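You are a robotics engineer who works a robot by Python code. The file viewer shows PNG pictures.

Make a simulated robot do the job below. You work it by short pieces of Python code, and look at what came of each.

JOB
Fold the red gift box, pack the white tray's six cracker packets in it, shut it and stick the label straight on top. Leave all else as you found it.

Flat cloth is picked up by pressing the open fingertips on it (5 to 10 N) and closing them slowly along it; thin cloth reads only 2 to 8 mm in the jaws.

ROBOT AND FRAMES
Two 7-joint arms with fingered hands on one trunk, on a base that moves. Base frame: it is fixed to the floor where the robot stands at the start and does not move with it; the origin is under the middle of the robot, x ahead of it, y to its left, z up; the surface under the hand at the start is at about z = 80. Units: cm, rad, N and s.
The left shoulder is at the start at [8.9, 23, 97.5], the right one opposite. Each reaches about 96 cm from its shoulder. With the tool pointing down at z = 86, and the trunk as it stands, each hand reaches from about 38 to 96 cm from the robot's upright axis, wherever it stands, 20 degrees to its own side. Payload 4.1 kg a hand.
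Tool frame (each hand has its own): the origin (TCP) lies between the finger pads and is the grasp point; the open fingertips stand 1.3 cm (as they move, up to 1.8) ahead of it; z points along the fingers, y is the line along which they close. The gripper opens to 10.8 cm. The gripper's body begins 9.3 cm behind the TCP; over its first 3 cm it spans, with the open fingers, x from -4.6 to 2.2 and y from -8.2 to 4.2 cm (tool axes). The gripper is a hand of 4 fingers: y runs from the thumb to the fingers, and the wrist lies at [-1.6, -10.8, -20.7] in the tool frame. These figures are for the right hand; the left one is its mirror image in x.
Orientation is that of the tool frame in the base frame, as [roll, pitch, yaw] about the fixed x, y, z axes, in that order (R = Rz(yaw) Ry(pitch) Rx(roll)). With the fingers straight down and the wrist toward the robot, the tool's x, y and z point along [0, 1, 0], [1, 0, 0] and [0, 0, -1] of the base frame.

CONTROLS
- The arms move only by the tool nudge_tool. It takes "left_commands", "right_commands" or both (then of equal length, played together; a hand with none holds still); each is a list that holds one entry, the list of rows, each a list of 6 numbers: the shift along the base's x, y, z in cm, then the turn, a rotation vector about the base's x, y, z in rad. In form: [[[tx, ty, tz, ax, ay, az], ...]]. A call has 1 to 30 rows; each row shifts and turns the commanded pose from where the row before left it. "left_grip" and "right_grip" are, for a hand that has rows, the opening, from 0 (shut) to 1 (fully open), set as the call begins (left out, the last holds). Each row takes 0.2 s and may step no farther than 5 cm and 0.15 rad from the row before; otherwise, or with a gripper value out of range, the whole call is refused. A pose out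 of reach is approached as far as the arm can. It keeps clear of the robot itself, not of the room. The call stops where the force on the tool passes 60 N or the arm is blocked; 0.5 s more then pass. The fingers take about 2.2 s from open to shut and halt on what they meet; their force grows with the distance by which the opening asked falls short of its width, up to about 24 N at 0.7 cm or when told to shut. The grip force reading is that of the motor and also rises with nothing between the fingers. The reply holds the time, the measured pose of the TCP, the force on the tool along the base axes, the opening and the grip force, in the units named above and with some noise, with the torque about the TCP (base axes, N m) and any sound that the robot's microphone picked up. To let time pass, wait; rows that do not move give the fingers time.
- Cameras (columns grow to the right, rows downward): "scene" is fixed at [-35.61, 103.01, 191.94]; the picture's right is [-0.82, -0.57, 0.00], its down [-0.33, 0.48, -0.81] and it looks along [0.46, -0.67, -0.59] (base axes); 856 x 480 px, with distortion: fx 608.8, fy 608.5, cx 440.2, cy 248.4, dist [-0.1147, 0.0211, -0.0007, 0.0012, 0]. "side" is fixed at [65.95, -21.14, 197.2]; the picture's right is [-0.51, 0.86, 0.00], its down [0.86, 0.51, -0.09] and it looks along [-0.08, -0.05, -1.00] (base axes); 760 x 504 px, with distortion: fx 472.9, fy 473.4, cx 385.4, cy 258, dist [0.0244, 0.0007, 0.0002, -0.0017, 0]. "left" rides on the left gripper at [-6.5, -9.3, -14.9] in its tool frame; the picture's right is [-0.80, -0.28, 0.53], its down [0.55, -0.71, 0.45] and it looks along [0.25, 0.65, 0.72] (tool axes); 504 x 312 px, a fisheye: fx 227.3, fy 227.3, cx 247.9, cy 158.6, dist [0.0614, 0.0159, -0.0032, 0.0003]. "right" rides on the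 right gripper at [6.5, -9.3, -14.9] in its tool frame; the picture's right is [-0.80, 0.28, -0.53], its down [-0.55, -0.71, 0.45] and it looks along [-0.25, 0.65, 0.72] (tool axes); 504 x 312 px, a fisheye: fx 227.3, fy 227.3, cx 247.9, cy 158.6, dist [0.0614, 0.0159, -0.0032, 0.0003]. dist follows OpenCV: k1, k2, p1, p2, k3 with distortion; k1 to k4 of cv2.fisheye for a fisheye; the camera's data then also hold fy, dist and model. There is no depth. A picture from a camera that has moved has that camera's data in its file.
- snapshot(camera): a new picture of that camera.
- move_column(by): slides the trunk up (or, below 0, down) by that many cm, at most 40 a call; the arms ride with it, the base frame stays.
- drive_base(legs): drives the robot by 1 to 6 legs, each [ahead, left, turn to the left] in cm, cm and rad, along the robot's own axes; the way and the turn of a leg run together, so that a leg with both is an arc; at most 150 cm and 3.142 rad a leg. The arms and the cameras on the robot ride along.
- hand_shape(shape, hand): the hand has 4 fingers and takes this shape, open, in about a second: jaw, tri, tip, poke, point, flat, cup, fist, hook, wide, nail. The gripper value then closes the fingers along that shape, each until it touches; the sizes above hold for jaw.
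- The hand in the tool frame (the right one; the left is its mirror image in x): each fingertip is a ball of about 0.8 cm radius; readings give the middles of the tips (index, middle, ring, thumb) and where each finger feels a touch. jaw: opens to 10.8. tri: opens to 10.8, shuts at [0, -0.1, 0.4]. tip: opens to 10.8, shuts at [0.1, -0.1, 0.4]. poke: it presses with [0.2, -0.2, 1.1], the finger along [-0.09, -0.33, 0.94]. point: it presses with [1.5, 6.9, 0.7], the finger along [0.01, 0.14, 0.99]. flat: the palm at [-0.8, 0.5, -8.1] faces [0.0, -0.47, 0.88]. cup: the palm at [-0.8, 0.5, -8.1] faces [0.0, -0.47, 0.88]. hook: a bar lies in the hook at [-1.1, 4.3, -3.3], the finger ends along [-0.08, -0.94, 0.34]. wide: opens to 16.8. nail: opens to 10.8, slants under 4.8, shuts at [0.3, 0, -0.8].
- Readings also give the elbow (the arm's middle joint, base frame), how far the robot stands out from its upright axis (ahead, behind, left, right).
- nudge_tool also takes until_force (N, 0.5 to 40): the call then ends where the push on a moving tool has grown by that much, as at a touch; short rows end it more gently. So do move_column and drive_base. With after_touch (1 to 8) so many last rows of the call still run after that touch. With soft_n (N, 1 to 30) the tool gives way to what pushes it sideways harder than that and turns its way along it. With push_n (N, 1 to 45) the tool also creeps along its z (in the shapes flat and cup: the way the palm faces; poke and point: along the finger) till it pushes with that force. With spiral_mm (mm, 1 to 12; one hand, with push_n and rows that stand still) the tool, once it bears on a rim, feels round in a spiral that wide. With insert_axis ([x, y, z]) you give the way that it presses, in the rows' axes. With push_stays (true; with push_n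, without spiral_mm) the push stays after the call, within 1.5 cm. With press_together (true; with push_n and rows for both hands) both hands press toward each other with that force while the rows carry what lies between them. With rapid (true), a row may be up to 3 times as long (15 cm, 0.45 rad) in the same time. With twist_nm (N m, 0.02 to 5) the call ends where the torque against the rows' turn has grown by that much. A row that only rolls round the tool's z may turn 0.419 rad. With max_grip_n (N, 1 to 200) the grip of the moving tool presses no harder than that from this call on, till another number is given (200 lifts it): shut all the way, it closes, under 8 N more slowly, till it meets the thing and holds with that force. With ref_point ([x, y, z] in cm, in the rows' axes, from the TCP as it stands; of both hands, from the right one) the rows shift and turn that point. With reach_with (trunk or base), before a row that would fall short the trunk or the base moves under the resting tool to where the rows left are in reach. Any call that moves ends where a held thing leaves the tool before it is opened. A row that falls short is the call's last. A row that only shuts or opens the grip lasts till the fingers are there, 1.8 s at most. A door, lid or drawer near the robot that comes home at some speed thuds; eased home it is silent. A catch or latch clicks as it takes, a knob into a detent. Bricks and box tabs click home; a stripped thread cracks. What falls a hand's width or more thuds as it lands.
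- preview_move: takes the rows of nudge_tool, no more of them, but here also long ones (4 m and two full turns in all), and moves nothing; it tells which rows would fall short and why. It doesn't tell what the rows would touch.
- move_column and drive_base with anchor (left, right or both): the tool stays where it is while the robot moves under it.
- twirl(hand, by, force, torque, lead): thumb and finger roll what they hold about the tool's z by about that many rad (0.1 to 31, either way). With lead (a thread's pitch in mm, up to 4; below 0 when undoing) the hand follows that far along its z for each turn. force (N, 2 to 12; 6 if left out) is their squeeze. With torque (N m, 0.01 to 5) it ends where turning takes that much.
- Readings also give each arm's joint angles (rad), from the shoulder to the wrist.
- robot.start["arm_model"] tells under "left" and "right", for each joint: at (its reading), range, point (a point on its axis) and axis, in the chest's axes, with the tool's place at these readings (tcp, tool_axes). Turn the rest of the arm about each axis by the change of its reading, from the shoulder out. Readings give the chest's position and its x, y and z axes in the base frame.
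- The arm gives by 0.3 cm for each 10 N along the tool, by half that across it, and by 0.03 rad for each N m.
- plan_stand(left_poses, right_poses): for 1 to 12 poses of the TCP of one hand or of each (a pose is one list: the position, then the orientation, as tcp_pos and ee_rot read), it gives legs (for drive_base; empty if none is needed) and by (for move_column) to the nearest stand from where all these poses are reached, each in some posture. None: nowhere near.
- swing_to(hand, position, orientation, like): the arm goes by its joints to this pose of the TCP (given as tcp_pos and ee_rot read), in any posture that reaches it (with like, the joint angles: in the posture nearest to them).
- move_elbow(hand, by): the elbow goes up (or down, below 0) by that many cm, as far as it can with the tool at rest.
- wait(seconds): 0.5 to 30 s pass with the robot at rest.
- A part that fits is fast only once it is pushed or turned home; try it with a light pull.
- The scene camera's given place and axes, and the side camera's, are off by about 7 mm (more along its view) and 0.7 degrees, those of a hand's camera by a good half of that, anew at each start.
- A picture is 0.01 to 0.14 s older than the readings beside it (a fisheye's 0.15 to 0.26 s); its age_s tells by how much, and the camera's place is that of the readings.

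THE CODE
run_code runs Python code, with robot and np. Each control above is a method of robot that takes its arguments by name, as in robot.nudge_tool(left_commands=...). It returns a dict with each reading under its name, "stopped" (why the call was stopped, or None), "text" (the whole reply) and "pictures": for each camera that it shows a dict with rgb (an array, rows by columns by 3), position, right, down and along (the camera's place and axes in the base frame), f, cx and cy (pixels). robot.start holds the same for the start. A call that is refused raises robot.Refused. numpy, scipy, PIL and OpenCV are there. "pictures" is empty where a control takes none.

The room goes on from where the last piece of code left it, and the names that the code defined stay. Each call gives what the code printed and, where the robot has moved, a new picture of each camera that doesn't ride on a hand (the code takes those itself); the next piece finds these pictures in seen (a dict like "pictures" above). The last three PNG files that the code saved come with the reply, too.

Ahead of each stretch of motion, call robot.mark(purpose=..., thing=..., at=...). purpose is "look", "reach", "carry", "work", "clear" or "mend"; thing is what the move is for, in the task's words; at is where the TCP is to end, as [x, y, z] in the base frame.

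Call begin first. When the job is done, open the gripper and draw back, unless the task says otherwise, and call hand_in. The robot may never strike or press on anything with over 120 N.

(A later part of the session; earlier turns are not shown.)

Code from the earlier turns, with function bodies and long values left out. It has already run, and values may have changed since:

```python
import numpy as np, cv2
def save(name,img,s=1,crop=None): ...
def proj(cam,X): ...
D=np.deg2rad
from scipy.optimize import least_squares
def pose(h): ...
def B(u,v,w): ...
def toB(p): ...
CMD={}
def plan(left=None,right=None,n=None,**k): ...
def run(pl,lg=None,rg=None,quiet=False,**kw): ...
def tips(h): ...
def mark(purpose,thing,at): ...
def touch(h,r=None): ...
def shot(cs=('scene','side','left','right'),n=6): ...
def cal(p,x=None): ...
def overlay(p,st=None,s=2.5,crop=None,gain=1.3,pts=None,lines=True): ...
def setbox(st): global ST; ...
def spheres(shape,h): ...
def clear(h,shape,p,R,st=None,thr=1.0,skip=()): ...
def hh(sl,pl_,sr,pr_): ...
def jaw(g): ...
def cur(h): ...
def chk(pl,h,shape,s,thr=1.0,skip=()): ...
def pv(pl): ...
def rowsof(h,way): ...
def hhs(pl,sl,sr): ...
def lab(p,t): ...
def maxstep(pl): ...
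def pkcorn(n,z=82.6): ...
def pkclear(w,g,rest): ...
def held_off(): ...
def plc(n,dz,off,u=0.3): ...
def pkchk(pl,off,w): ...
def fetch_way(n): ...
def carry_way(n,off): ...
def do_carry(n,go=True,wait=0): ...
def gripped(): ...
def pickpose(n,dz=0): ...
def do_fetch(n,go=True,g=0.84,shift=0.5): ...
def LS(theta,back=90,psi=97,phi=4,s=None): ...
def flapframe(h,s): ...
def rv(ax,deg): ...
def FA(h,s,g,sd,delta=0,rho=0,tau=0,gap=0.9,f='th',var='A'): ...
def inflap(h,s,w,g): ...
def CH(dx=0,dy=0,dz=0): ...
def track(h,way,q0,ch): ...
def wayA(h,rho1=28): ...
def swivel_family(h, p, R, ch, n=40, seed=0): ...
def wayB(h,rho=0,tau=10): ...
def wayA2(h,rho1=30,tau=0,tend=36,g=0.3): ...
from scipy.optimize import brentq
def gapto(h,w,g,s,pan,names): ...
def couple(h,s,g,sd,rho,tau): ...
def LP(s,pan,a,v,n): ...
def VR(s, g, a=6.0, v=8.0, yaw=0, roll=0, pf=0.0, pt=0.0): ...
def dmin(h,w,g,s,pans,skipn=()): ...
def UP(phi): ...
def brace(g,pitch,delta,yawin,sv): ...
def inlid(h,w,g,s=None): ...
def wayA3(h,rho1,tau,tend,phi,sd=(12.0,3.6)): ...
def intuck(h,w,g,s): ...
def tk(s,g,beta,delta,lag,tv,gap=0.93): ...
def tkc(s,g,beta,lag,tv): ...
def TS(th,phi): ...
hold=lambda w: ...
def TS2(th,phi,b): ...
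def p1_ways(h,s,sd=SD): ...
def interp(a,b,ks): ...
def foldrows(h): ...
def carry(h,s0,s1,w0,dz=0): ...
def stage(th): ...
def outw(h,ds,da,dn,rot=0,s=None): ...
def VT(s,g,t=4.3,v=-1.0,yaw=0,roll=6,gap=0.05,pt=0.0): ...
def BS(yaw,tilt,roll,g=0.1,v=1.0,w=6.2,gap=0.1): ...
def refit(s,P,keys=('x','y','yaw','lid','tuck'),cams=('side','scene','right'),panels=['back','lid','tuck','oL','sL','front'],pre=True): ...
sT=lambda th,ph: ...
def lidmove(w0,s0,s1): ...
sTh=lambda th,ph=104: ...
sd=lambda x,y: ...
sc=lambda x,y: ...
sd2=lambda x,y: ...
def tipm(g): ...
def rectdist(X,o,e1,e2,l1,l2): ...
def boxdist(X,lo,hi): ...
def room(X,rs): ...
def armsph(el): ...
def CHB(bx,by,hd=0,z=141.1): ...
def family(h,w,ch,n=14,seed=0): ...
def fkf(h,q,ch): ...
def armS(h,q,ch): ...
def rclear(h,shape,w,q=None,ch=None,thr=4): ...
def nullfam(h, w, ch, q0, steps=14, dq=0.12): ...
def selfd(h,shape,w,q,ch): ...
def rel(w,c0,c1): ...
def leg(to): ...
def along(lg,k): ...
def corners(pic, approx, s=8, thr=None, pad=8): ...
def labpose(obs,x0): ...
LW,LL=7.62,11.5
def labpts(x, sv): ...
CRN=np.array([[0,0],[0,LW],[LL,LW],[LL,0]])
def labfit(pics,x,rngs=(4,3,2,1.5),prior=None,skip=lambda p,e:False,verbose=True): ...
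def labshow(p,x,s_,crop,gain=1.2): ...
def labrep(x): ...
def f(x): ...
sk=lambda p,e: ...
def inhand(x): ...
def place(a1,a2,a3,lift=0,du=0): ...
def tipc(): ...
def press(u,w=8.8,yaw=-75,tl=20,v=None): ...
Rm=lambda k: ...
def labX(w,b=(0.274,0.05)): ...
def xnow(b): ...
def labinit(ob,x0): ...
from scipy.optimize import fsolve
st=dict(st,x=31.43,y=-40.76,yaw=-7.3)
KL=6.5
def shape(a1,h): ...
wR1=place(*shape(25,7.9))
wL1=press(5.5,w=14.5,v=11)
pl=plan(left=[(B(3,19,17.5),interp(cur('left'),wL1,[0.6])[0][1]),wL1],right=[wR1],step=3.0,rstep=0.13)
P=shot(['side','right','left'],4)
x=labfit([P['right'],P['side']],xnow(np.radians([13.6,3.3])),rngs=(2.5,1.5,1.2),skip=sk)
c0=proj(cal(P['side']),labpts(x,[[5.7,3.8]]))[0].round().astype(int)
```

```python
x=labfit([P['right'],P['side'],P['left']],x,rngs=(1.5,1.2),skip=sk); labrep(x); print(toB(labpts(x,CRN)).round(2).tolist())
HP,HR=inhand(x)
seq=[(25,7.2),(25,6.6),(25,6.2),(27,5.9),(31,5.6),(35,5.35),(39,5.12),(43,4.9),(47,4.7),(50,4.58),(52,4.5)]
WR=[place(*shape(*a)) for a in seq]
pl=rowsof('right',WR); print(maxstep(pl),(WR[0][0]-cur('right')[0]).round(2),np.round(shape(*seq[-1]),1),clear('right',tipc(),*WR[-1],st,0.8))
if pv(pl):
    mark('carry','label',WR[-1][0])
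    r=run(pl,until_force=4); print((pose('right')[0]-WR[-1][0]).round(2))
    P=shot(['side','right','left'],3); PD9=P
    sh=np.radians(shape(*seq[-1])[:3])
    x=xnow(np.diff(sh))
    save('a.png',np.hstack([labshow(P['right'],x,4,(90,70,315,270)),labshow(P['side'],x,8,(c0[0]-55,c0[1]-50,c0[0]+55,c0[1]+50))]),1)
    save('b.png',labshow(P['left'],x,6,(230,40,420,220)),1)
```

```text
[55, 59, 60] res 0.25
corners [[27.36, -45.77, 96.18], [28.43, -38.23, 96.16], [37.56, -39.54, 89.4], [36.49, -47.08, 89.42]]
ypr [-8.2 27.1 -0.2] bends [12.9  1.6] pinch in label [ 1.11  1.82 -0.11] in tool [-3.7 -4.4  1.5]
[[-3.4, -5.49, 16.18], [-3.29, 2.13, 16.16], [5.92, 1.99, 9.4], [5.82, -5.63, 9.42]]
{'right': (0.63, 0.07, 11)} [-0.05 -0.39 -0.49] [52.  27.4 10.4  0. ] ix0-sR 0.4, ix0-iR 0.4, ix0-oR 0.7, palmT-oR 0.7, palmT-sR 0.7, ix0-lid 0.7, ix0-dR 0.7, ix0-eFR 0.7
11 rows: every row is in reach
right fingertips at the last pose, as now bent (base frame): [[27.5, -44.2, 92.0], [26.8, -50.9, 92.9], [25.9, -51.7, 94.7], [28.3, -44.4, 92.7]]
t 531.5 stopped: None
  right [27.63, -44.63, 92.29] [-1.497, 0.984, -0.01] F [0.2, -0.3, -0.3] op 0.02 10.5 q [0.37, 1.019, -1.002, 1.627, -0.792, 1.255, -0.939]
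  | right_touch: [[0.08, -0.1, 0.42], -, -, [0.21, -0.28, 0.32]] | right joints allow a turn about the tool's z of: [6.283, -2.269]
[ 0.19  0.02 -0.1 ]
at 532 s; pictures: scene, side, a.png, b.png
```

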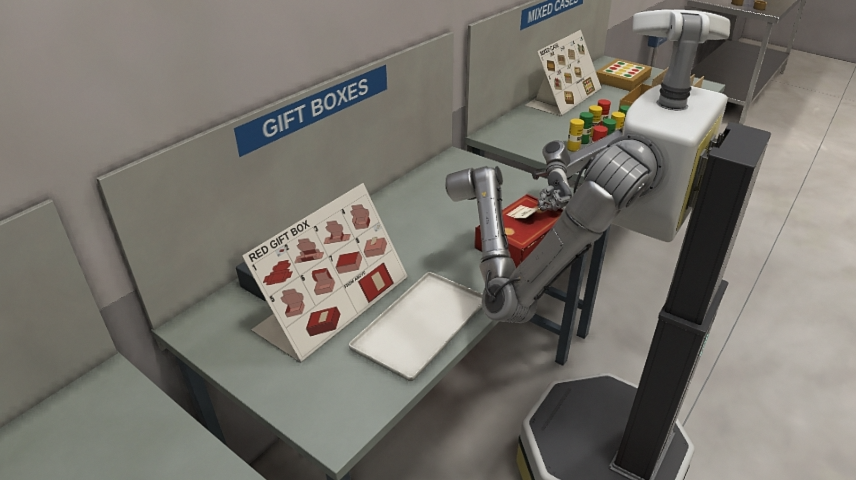

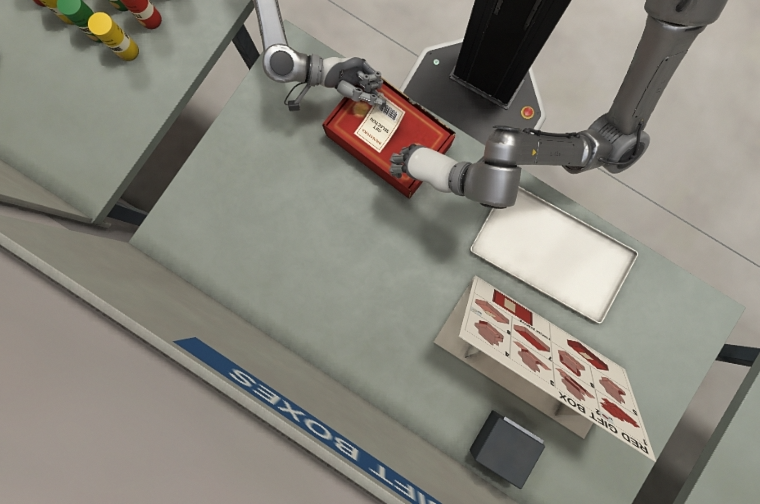

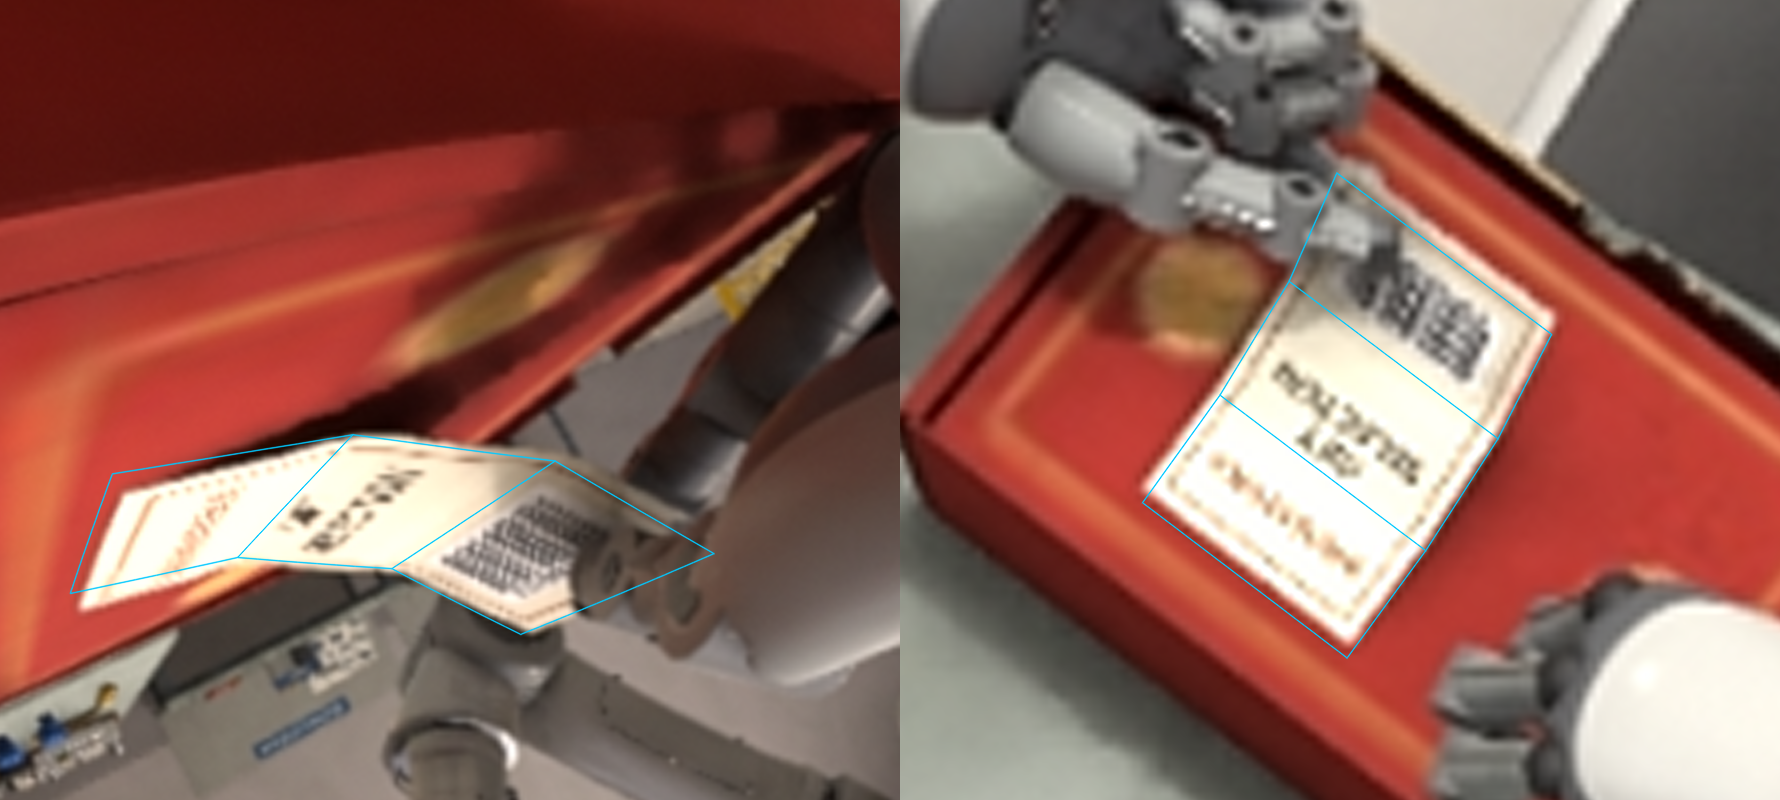

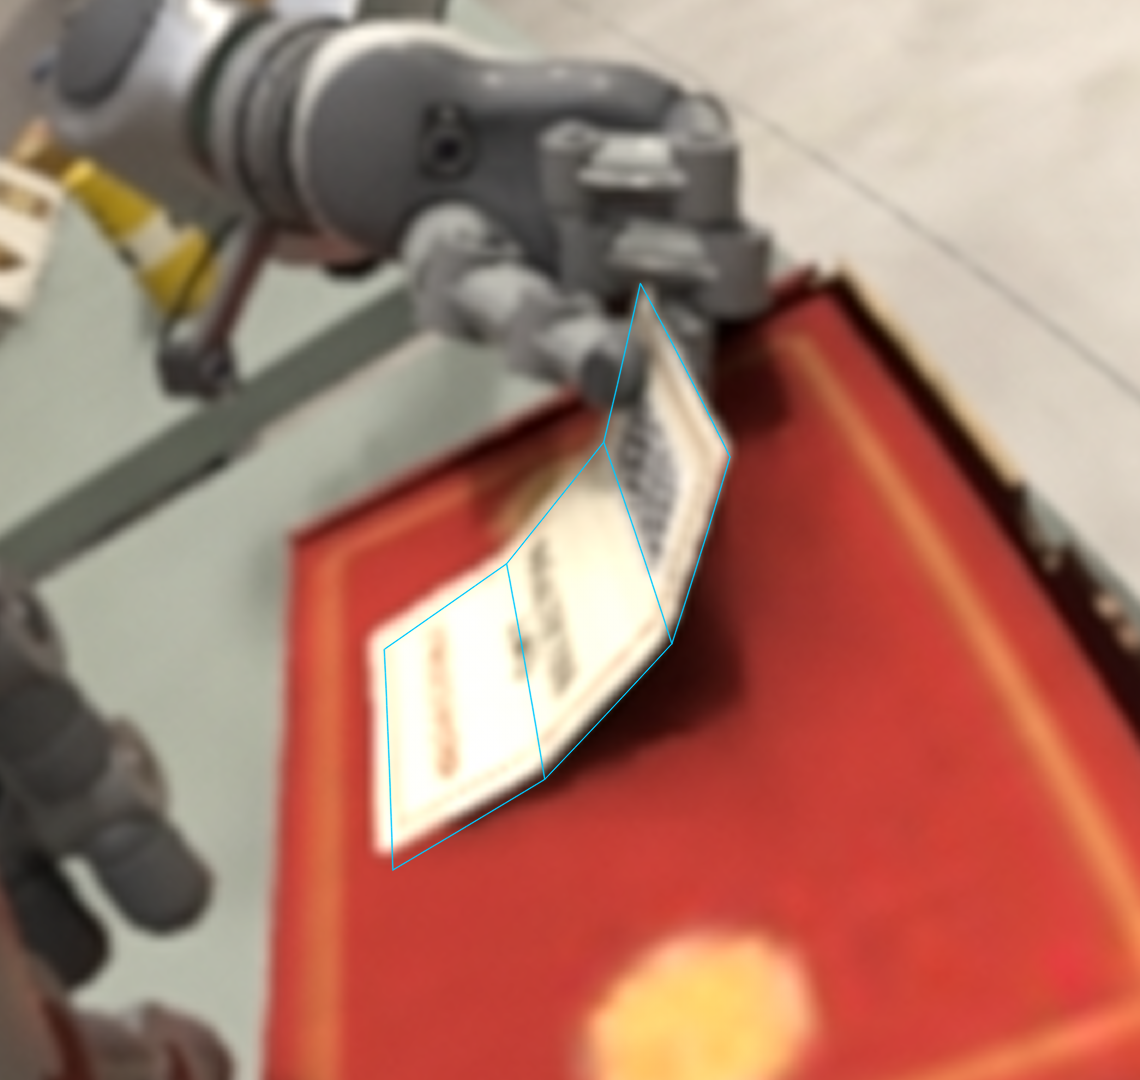

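```python
x=xnow(np.radians([-27,-23]))
x=labfit([P['right'],P['side'],P['left']],x,rngs=(4,3,2,1.5,1.2),skip=sk); labrep(x)
print(toB(labpts(x,[[0,0],[0,LW],[3.83,0],[3.83,LW],[7.67,0],[7.67,LW],[LL,0],[LL,LW]])).round(2).tolist()); xl9=x
save('a.png',np.hstack([labshow(P['right'],x,4,(90,70,315,270)),labshow(P['side'],x,8,(c0[0]-55,c0[1]-50,c0[0]+55,c0[1]+50))]),1)
save('b.png',np.hstack([labshow(P['left'],x,6,(260,70,390,200),gain=0.95),overlay(P['left'],st,6,(260,70,390,200),gain=0.95,lines=False)]),1)
```

```text
[53, 51, 62] res 0.25
corners [[27.04, -46.17, 93.24], [28.04, -38.62, 93.35], [37.63, -39.82, 88.32], [36.62, -47.37, 88.21]]
ypr [-6.5 51.   1.4] bends [-24.6 -21.3] pinch in label [ 1.11  1.96 -0.05] in tool [-3.4 -5.4  2.1]
[[-3.67, -5.93, 13.24], [-3.63, 1.69, 13.35], [-1.26, -5.89, 10.26], [-1.23, 1.73, 10.37], [2.17, -5.88, 8.55], [2.21, 1.73, 8.66], [5.99, -5.9, 8.21], [6.03, 1.72, 8.32]]
at 532 s; pictures: a.png, b.png
```

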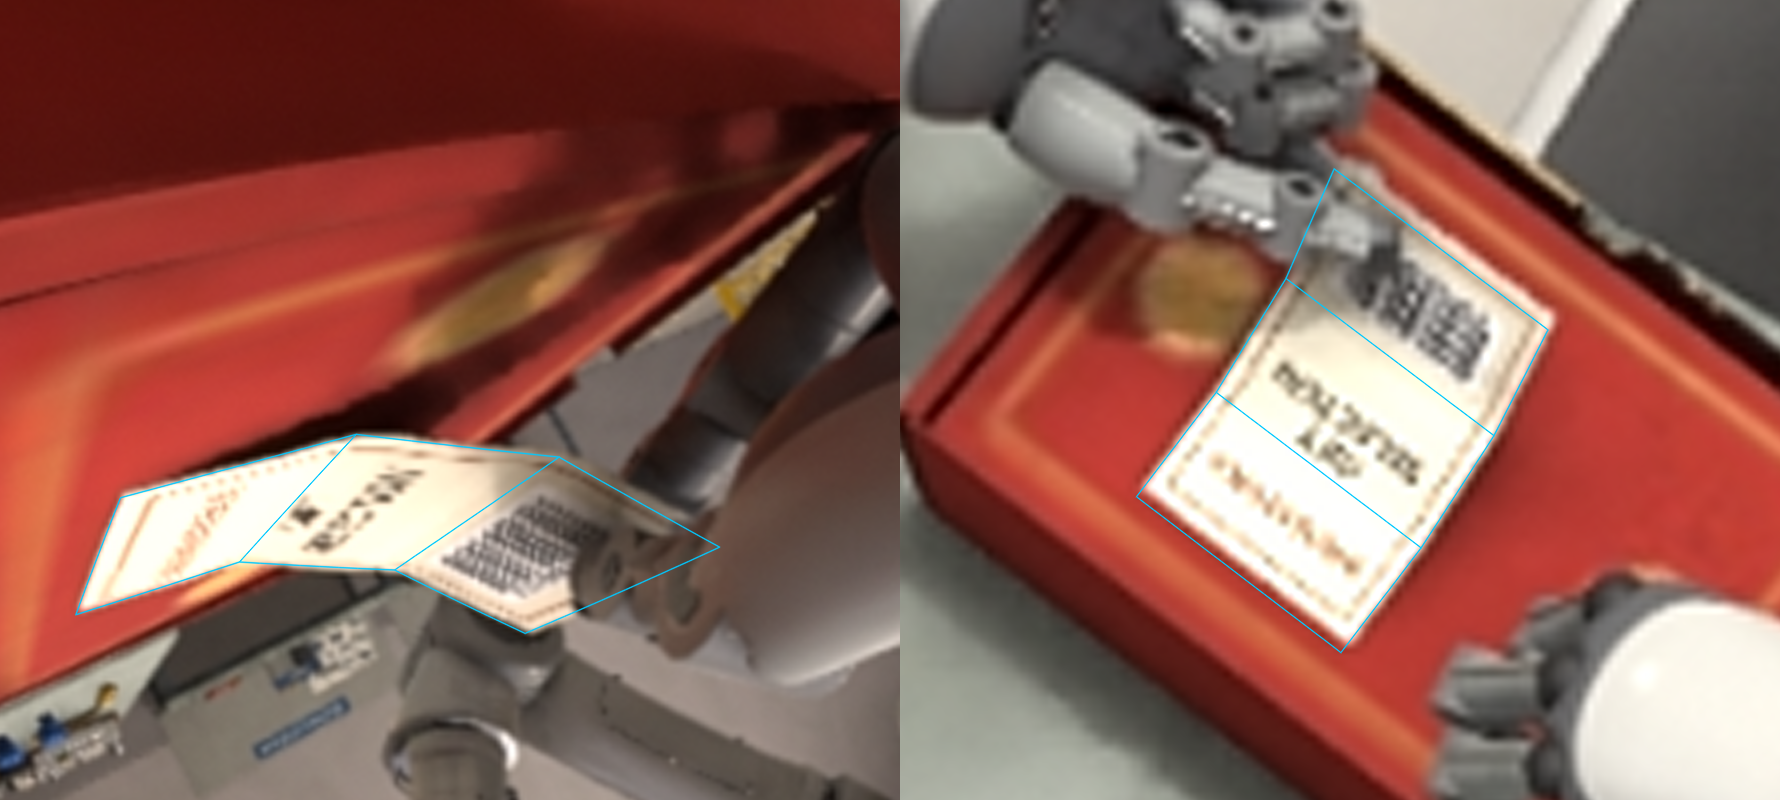

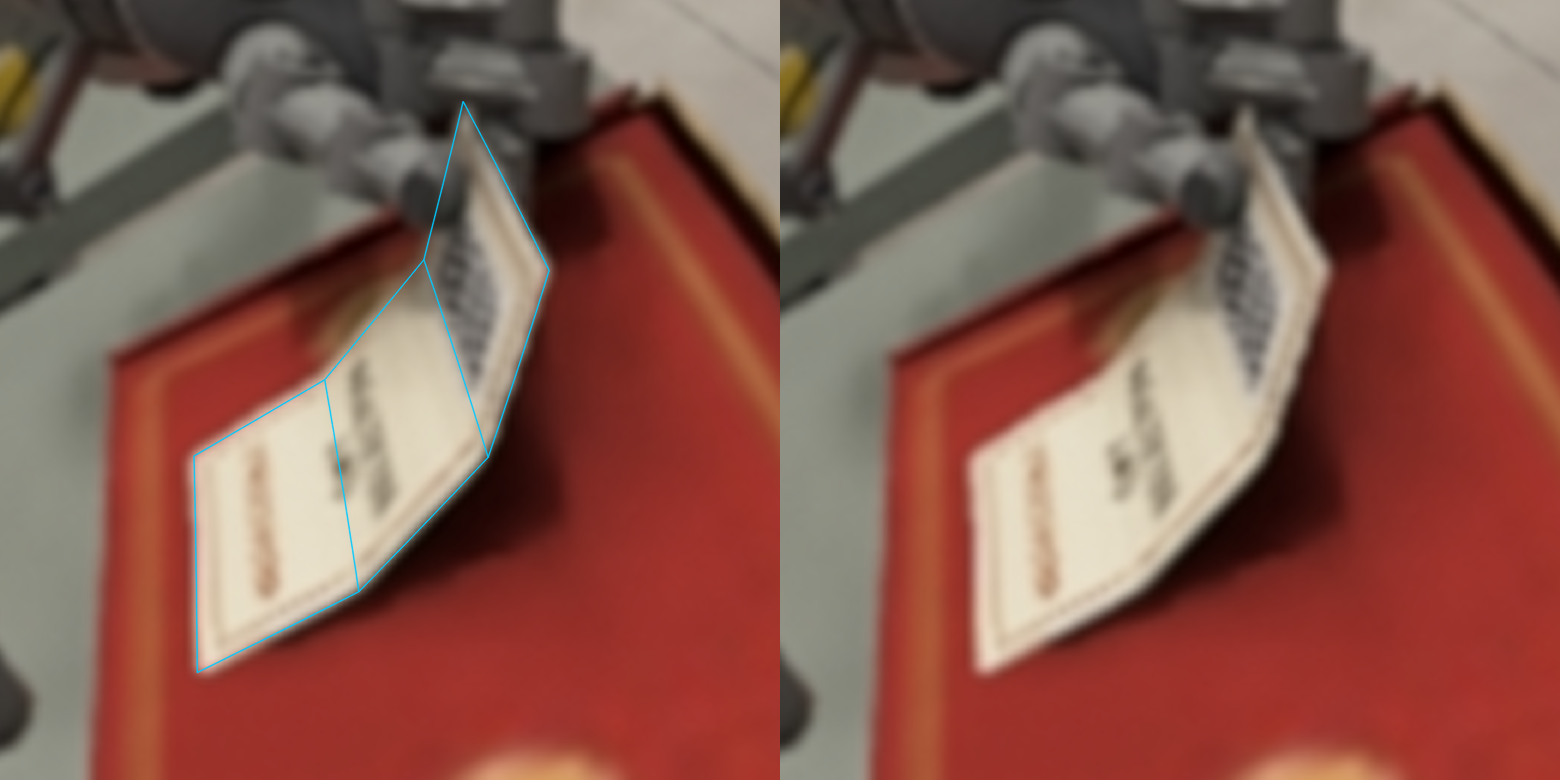

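```python
wH=press(4.0,w=10.3,v=-1.6)
pl=plan(left=[press(4.6,w=13.2,v=2.5),wH],step=2.6); print(maxstep(pl),min(hh(jaw(0.1),(p,R_.as_matrix()),tipc(),cur('right'))[2] for p,R_ in zip(*pl['left'])))
nm,Pn,rs=spheres(jaw(0.1),'left'); LG=labpts(xl9,[(a,b) for a in np.linspace(0,LL,24) for b in np.linspace(0,LW,16)])
print([round(float((np.linalg.norm((p+Pn@R_.as_matrix().T)[:,None]-LG[None],axis=2)-rs[:,None]).min()),1) for p,R_ in zip(*pl['left'])])
if pv(pl):
    mark('work','label, pressed onto the lid',press(4.0,w=8.9,v=-1.6)[0])
    r=run(pl,quiet=True); print(toB(tips('left')).round(2).tolist())
    w0=cur('right'); dB=B(0.18,0,0)-B(0,0,0)
    WL=[press(4.0,w=w_,v=-1.6) for w_ in (9.8,9.4,9.1,8.85,8.65,8.45,8.3)]
    pl={**rowsof('left',WL),**rowsof('right',[(w0[0]+dB*min(1,i/2),w0[1]) for i in range(len(WL))])}
    r=run(pl,until_force=8); print(touch('left'),toB(tips('left')).round(2).tolist())
    P=shot(['side','right','left'],3); PD10=P
    save('a.png',np.hstack([labshow(P['right'],xl9,4,(90,70,315,270),gain=1),labshow(P['side'],xl9,8,(c0[0]-55,c0[1]-50,c0[0]+55,c0[1]+50),gain=1)]),1)
    save('b.png',overlay(P['left'],st,3,gain=1,lines=False),1)
```

```text
{'left': (2.22, 0.0, 8)} 3.8
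[8.7, 8.2, 7.1, 5.9, 4.9, 3.8, 2.6, 1.5, 1.0]
8 rows: every row is in reach
left fingertips at the last pose, as now bent (base frame): [[34.9, -45.4, 90.9], [36.7, -45.2, 91.0], [38.5, -44.9, 91.3], [35.3, -42.7, 90.2]]
[[3.97, -4.27, 10.68], [5.74, -3.83, 10.9], [7.49, -3.2, 11.15], [4.14, -1.5, 9.96]]
t 535.4 stopped: stopped in row 6 (left hand): the force on the tool changed by as much as was asked; the commanded pose now lies on the row's line, as far along as the tool got
  left [35.38, -43.93, 89.84] [2.791, 0.0, 0.131] F [1.3, -0.2, 2.3] op 1.08 0.2 q [0.403, 0.213, -0.806, 1.948, 0.829, -1.07, -0.375]
  right [27.72, -44.62, 92.36] [-1.497, 0.982, -0.008] F [0.4, 0.6, 0.2] op 0.02 10.5 q [0.374, 1.016, -1.002, 1.62, -0.791, 1.258, -0.941]
  | left_touch: [-, -, -, [-0.42, -1.59, 1.2]] | right_touch: [[0.24, -0.13, 0.38], -, -, [0.13, -0.18, 0.32]] | left joints allow a turn about the tool's z of: [5.061, -0.698] | right joints allow a turn about the tool's z of: [6.283, -2.269] | stopped in row 6 (left hand): the force on the tool changed by as much as was asked; the commanded pose now lies on the row's line, as far along as the tool got
[None, None, None, [3.64, -1.7, 8.17]] [[3.85, -4.22, 9.77], [5.62, -3.77, 9.99], [7.37, -3.15, 10.24], [4.0, -1.55, 9.13]]
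at 535 s; pictures: scene, side, a.png, b.png
```

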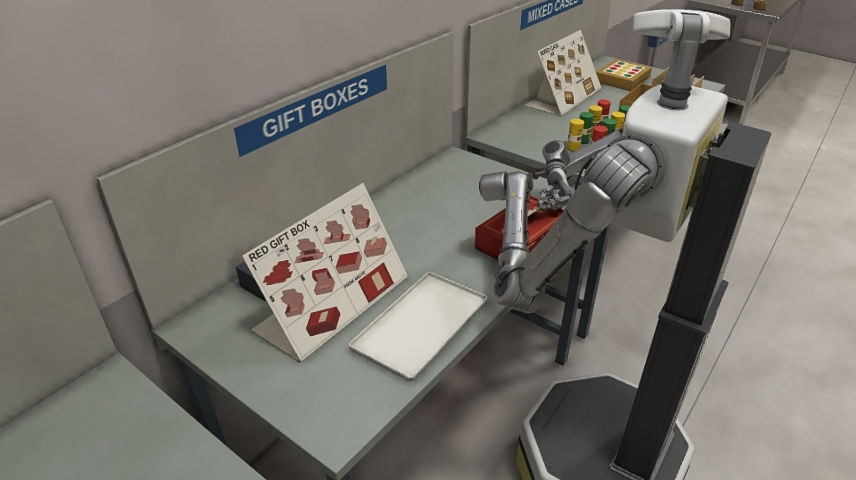

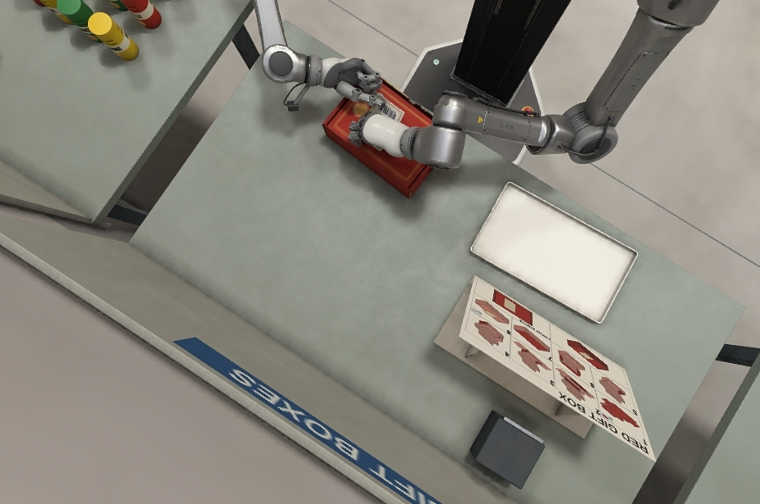

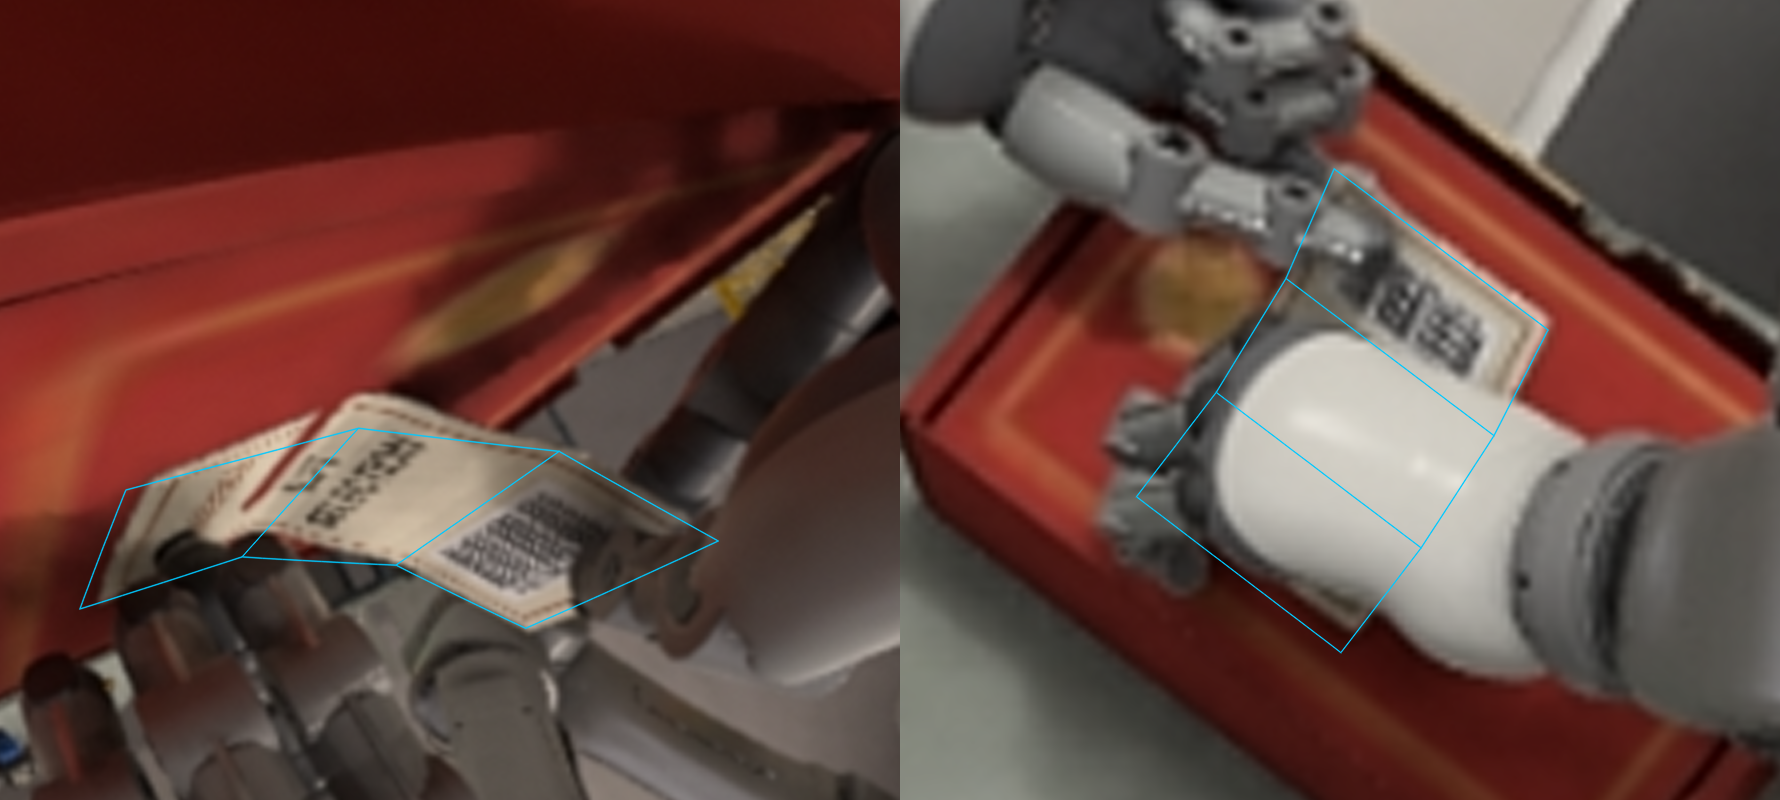

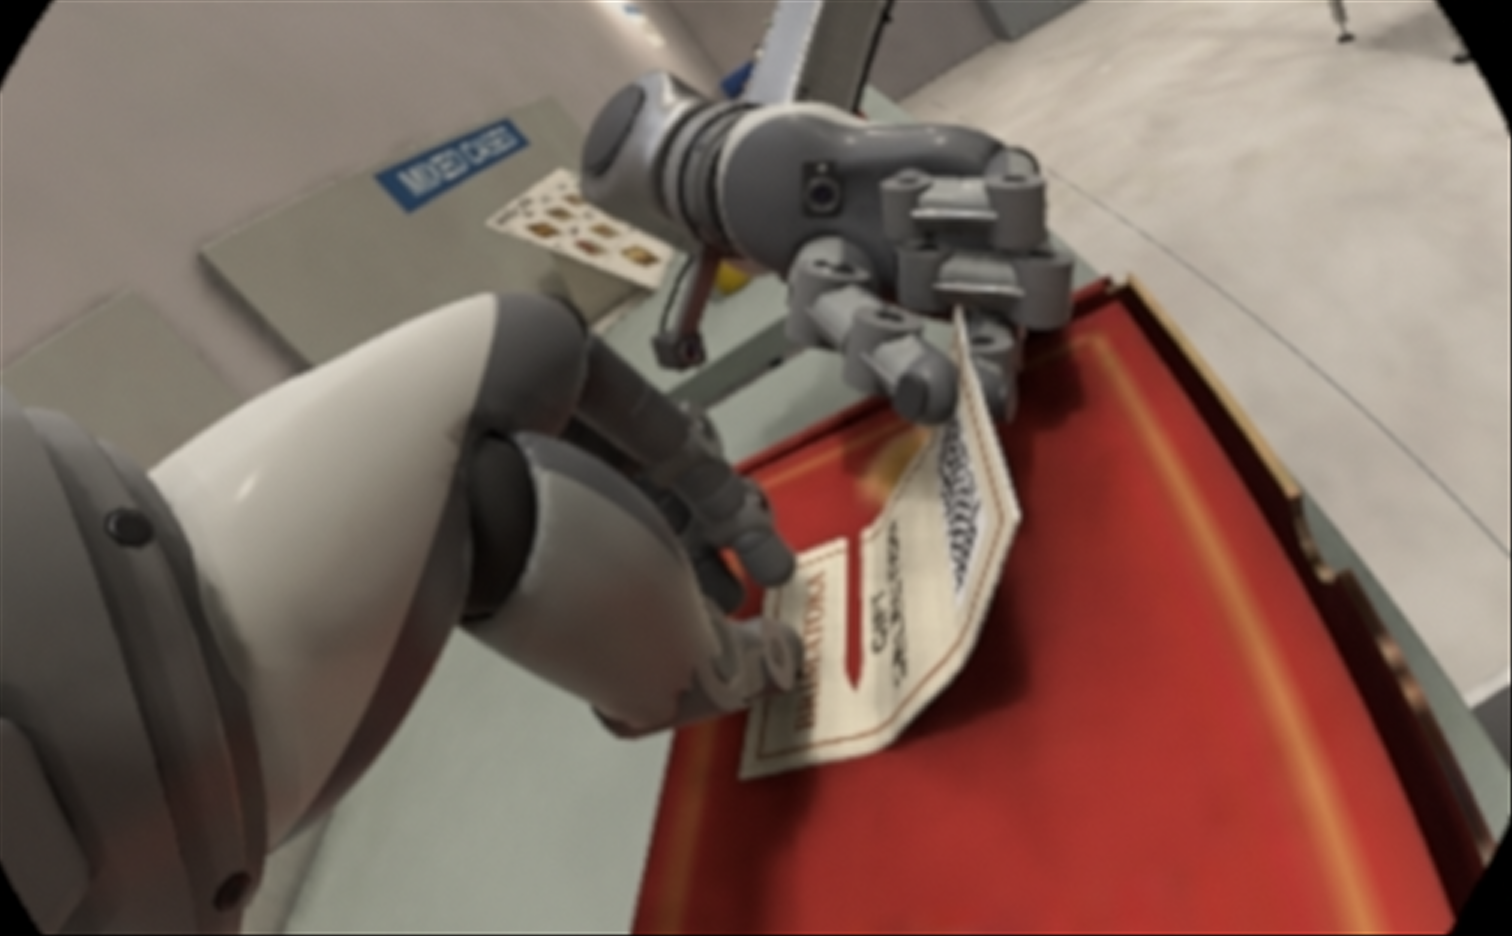

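```python
CMD.pop('left',None); wl=cur('left'); w0=cur('right'); dv=lambda u,v,w: B(u,v,w)-B(0,0,0)
WR=[(w0[0]+dv(*d),w0[1]) for d in ((0,0,0.05),(0,0,0.2),(-0.2,-0.3,0.35),(-0.4,-1.2,0.45),(-0.6,-2.6,0.6),(-0.7,-4.4,1.0),(-0.8,-6.4,1.9),(-0.8,-8.2,3.2),(-0.8,-9.3,4.2))]
WL=[(wl[0]+[0,0,-0.16],wl[1])]*len(WR)
pl={**rowsof('left',WL),**rowsof('right',WR)}
mark('clear','label',WR[-1][0])
r=run(pl,rg=0.16); print(touch('left'))
P=shot(['side','right','left'],3); PD11=P
save('a.png',np.hstack([overlay(P['right'],st,3,(30,30,330,297),gain=1,lines=False),overlay(P['side'],st,8,(c0[0]-55,c0[1]-50,c0[0]+55,c0[1]+50),gain=1,lines=False)[:801]]) if False else overlay(P['right'],st,2.5,gain=1.1,lines=False),1)
save('b.png',overlay(P['left'],st,3,gain=1,lines=False),1)
```

```text
t 537.7 stopped: None
  left [35.45, -43.94, 89.79] [2.789, 0.002, 0.132] F [-0.1, -1.7, 6.4] op 1.15 0.1 q [0.401, 0.213, -0.806, 1.948, 0.831, -1.068, -0.377]
  right [25.83, -53.94, 96.41] [-1.501, 0.982, -0.013] F [-0.6, -0.3, 0.8] op 1.93 0.0 q [0.281, 1.223, -0.909, 1.665, -0.7, 1.388, -1.035]
  | left_touch: [-, -, -, [-0.43, -1.66, 1.34]] | left joints allow a turn about the tool's z of: [5.061, -0.698] | right joints allow a turn about the tool's z of: [4.712, -2.269]
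[None, None, None, [3.69, -1.7, 7.96]]
at 538 s; pictures: scene, side, a.png, b.png
```

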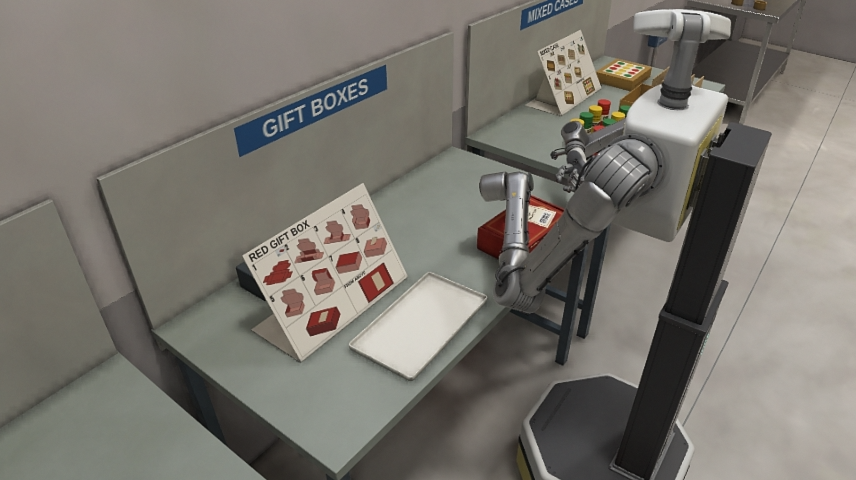

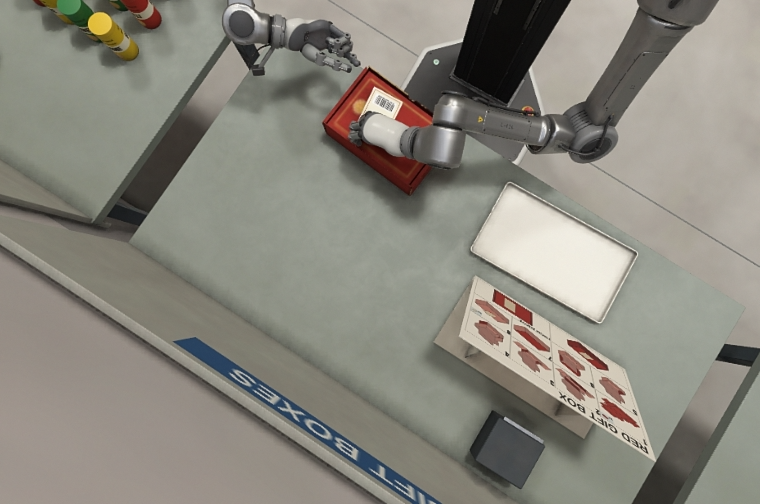

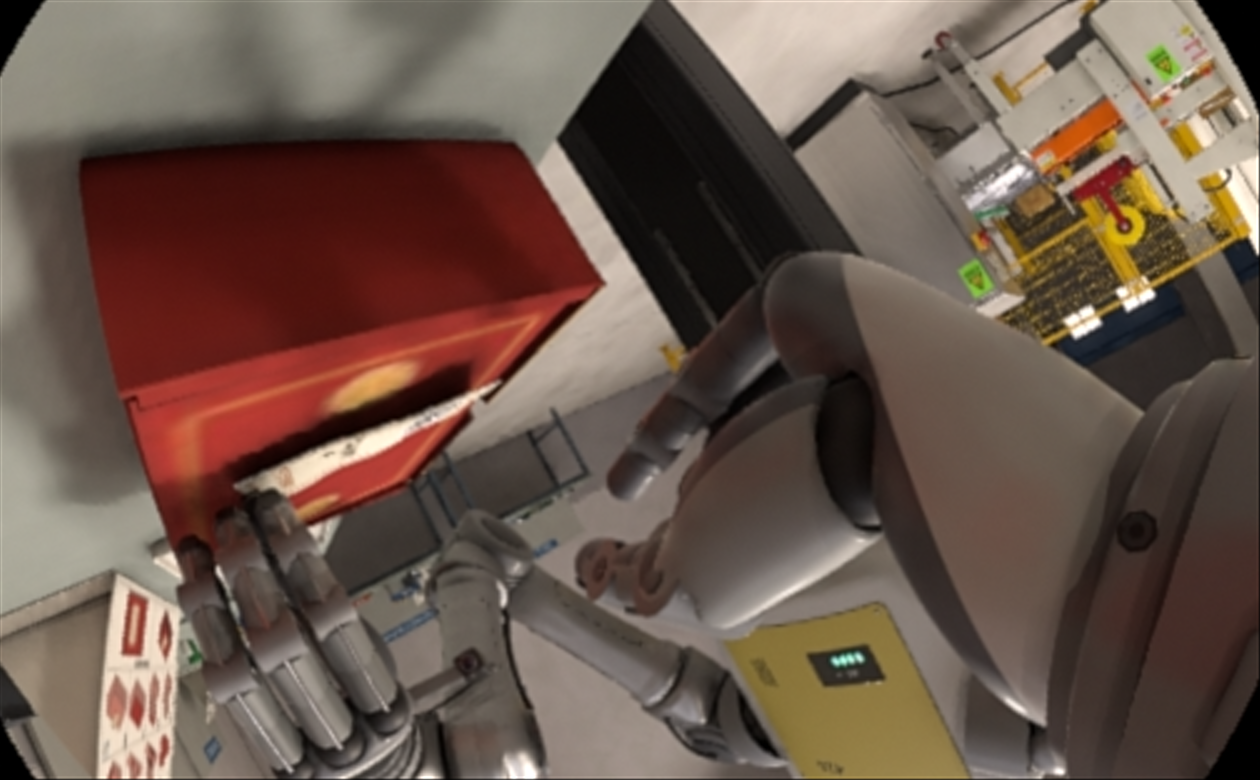

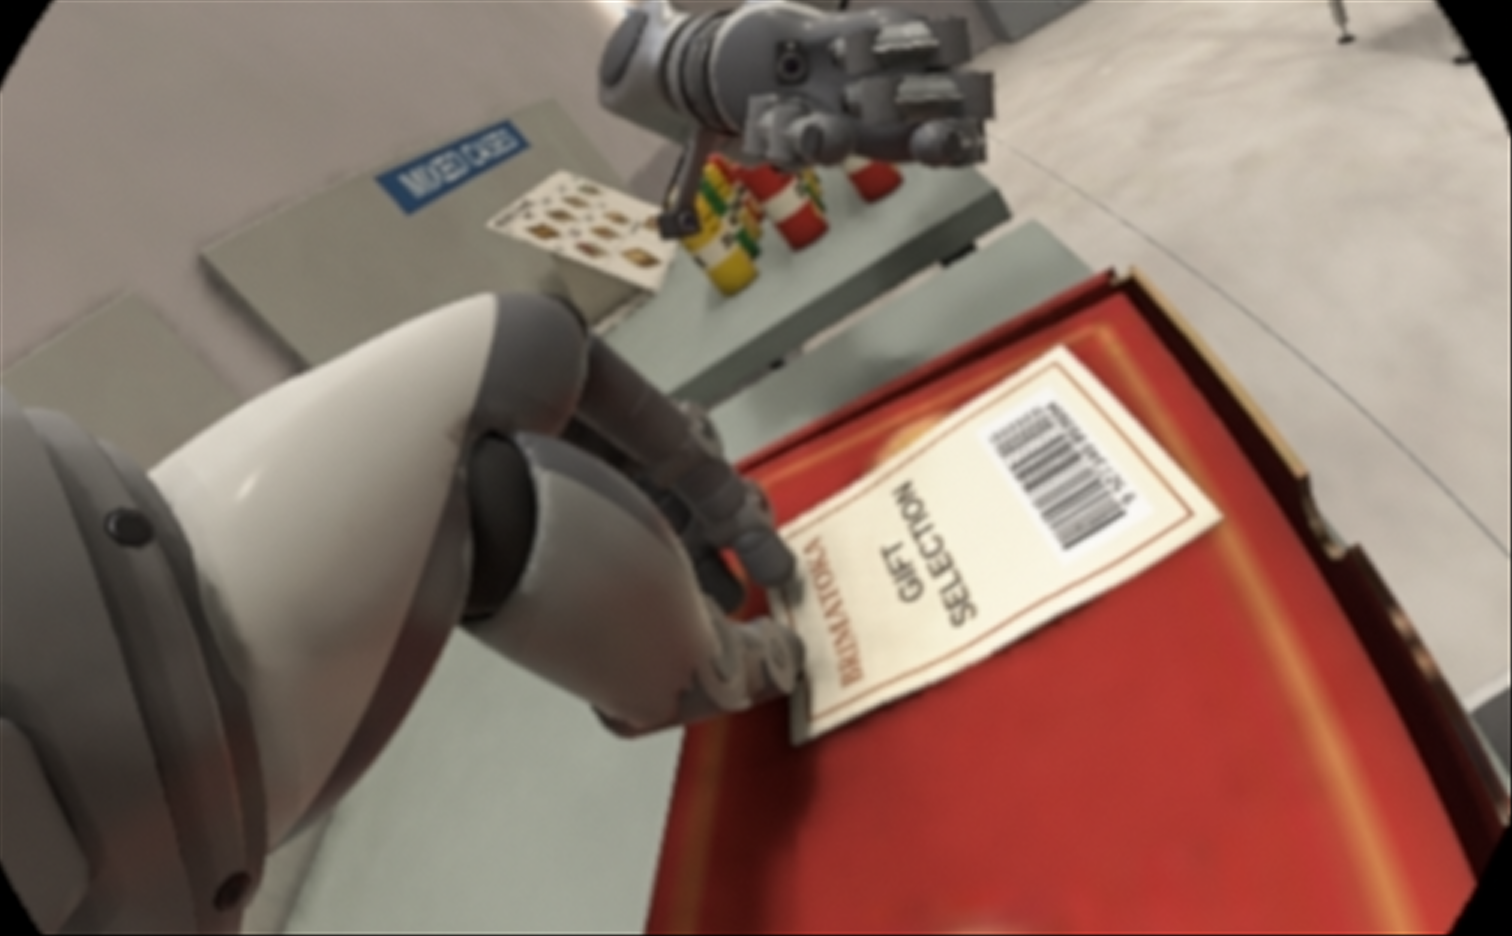

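```python
P=shot(['side','right','left','scene'],3); PD12=P
save('a.png',np.hstack([overlay(P['side'],st,6,(315,55,465,205),gain=1.2),overlay(P['scene'],st,8,(470,170,590,282),gain=1.4)[:896].repeat(1,0)[:896].__array__()[:896] if False else overlay(P['scene'],st,7.5,(470,165,590,285),gain=1.4)]),1)
save('b.png',overlay(P['left'],st,3,gain=1.1),1)
save('c.png',overlay(P['right'],st,5,(20,40,260,240),gain=1.2),1)
```

```text
at 538 s; pictures: a.png, b.png, c.png
```

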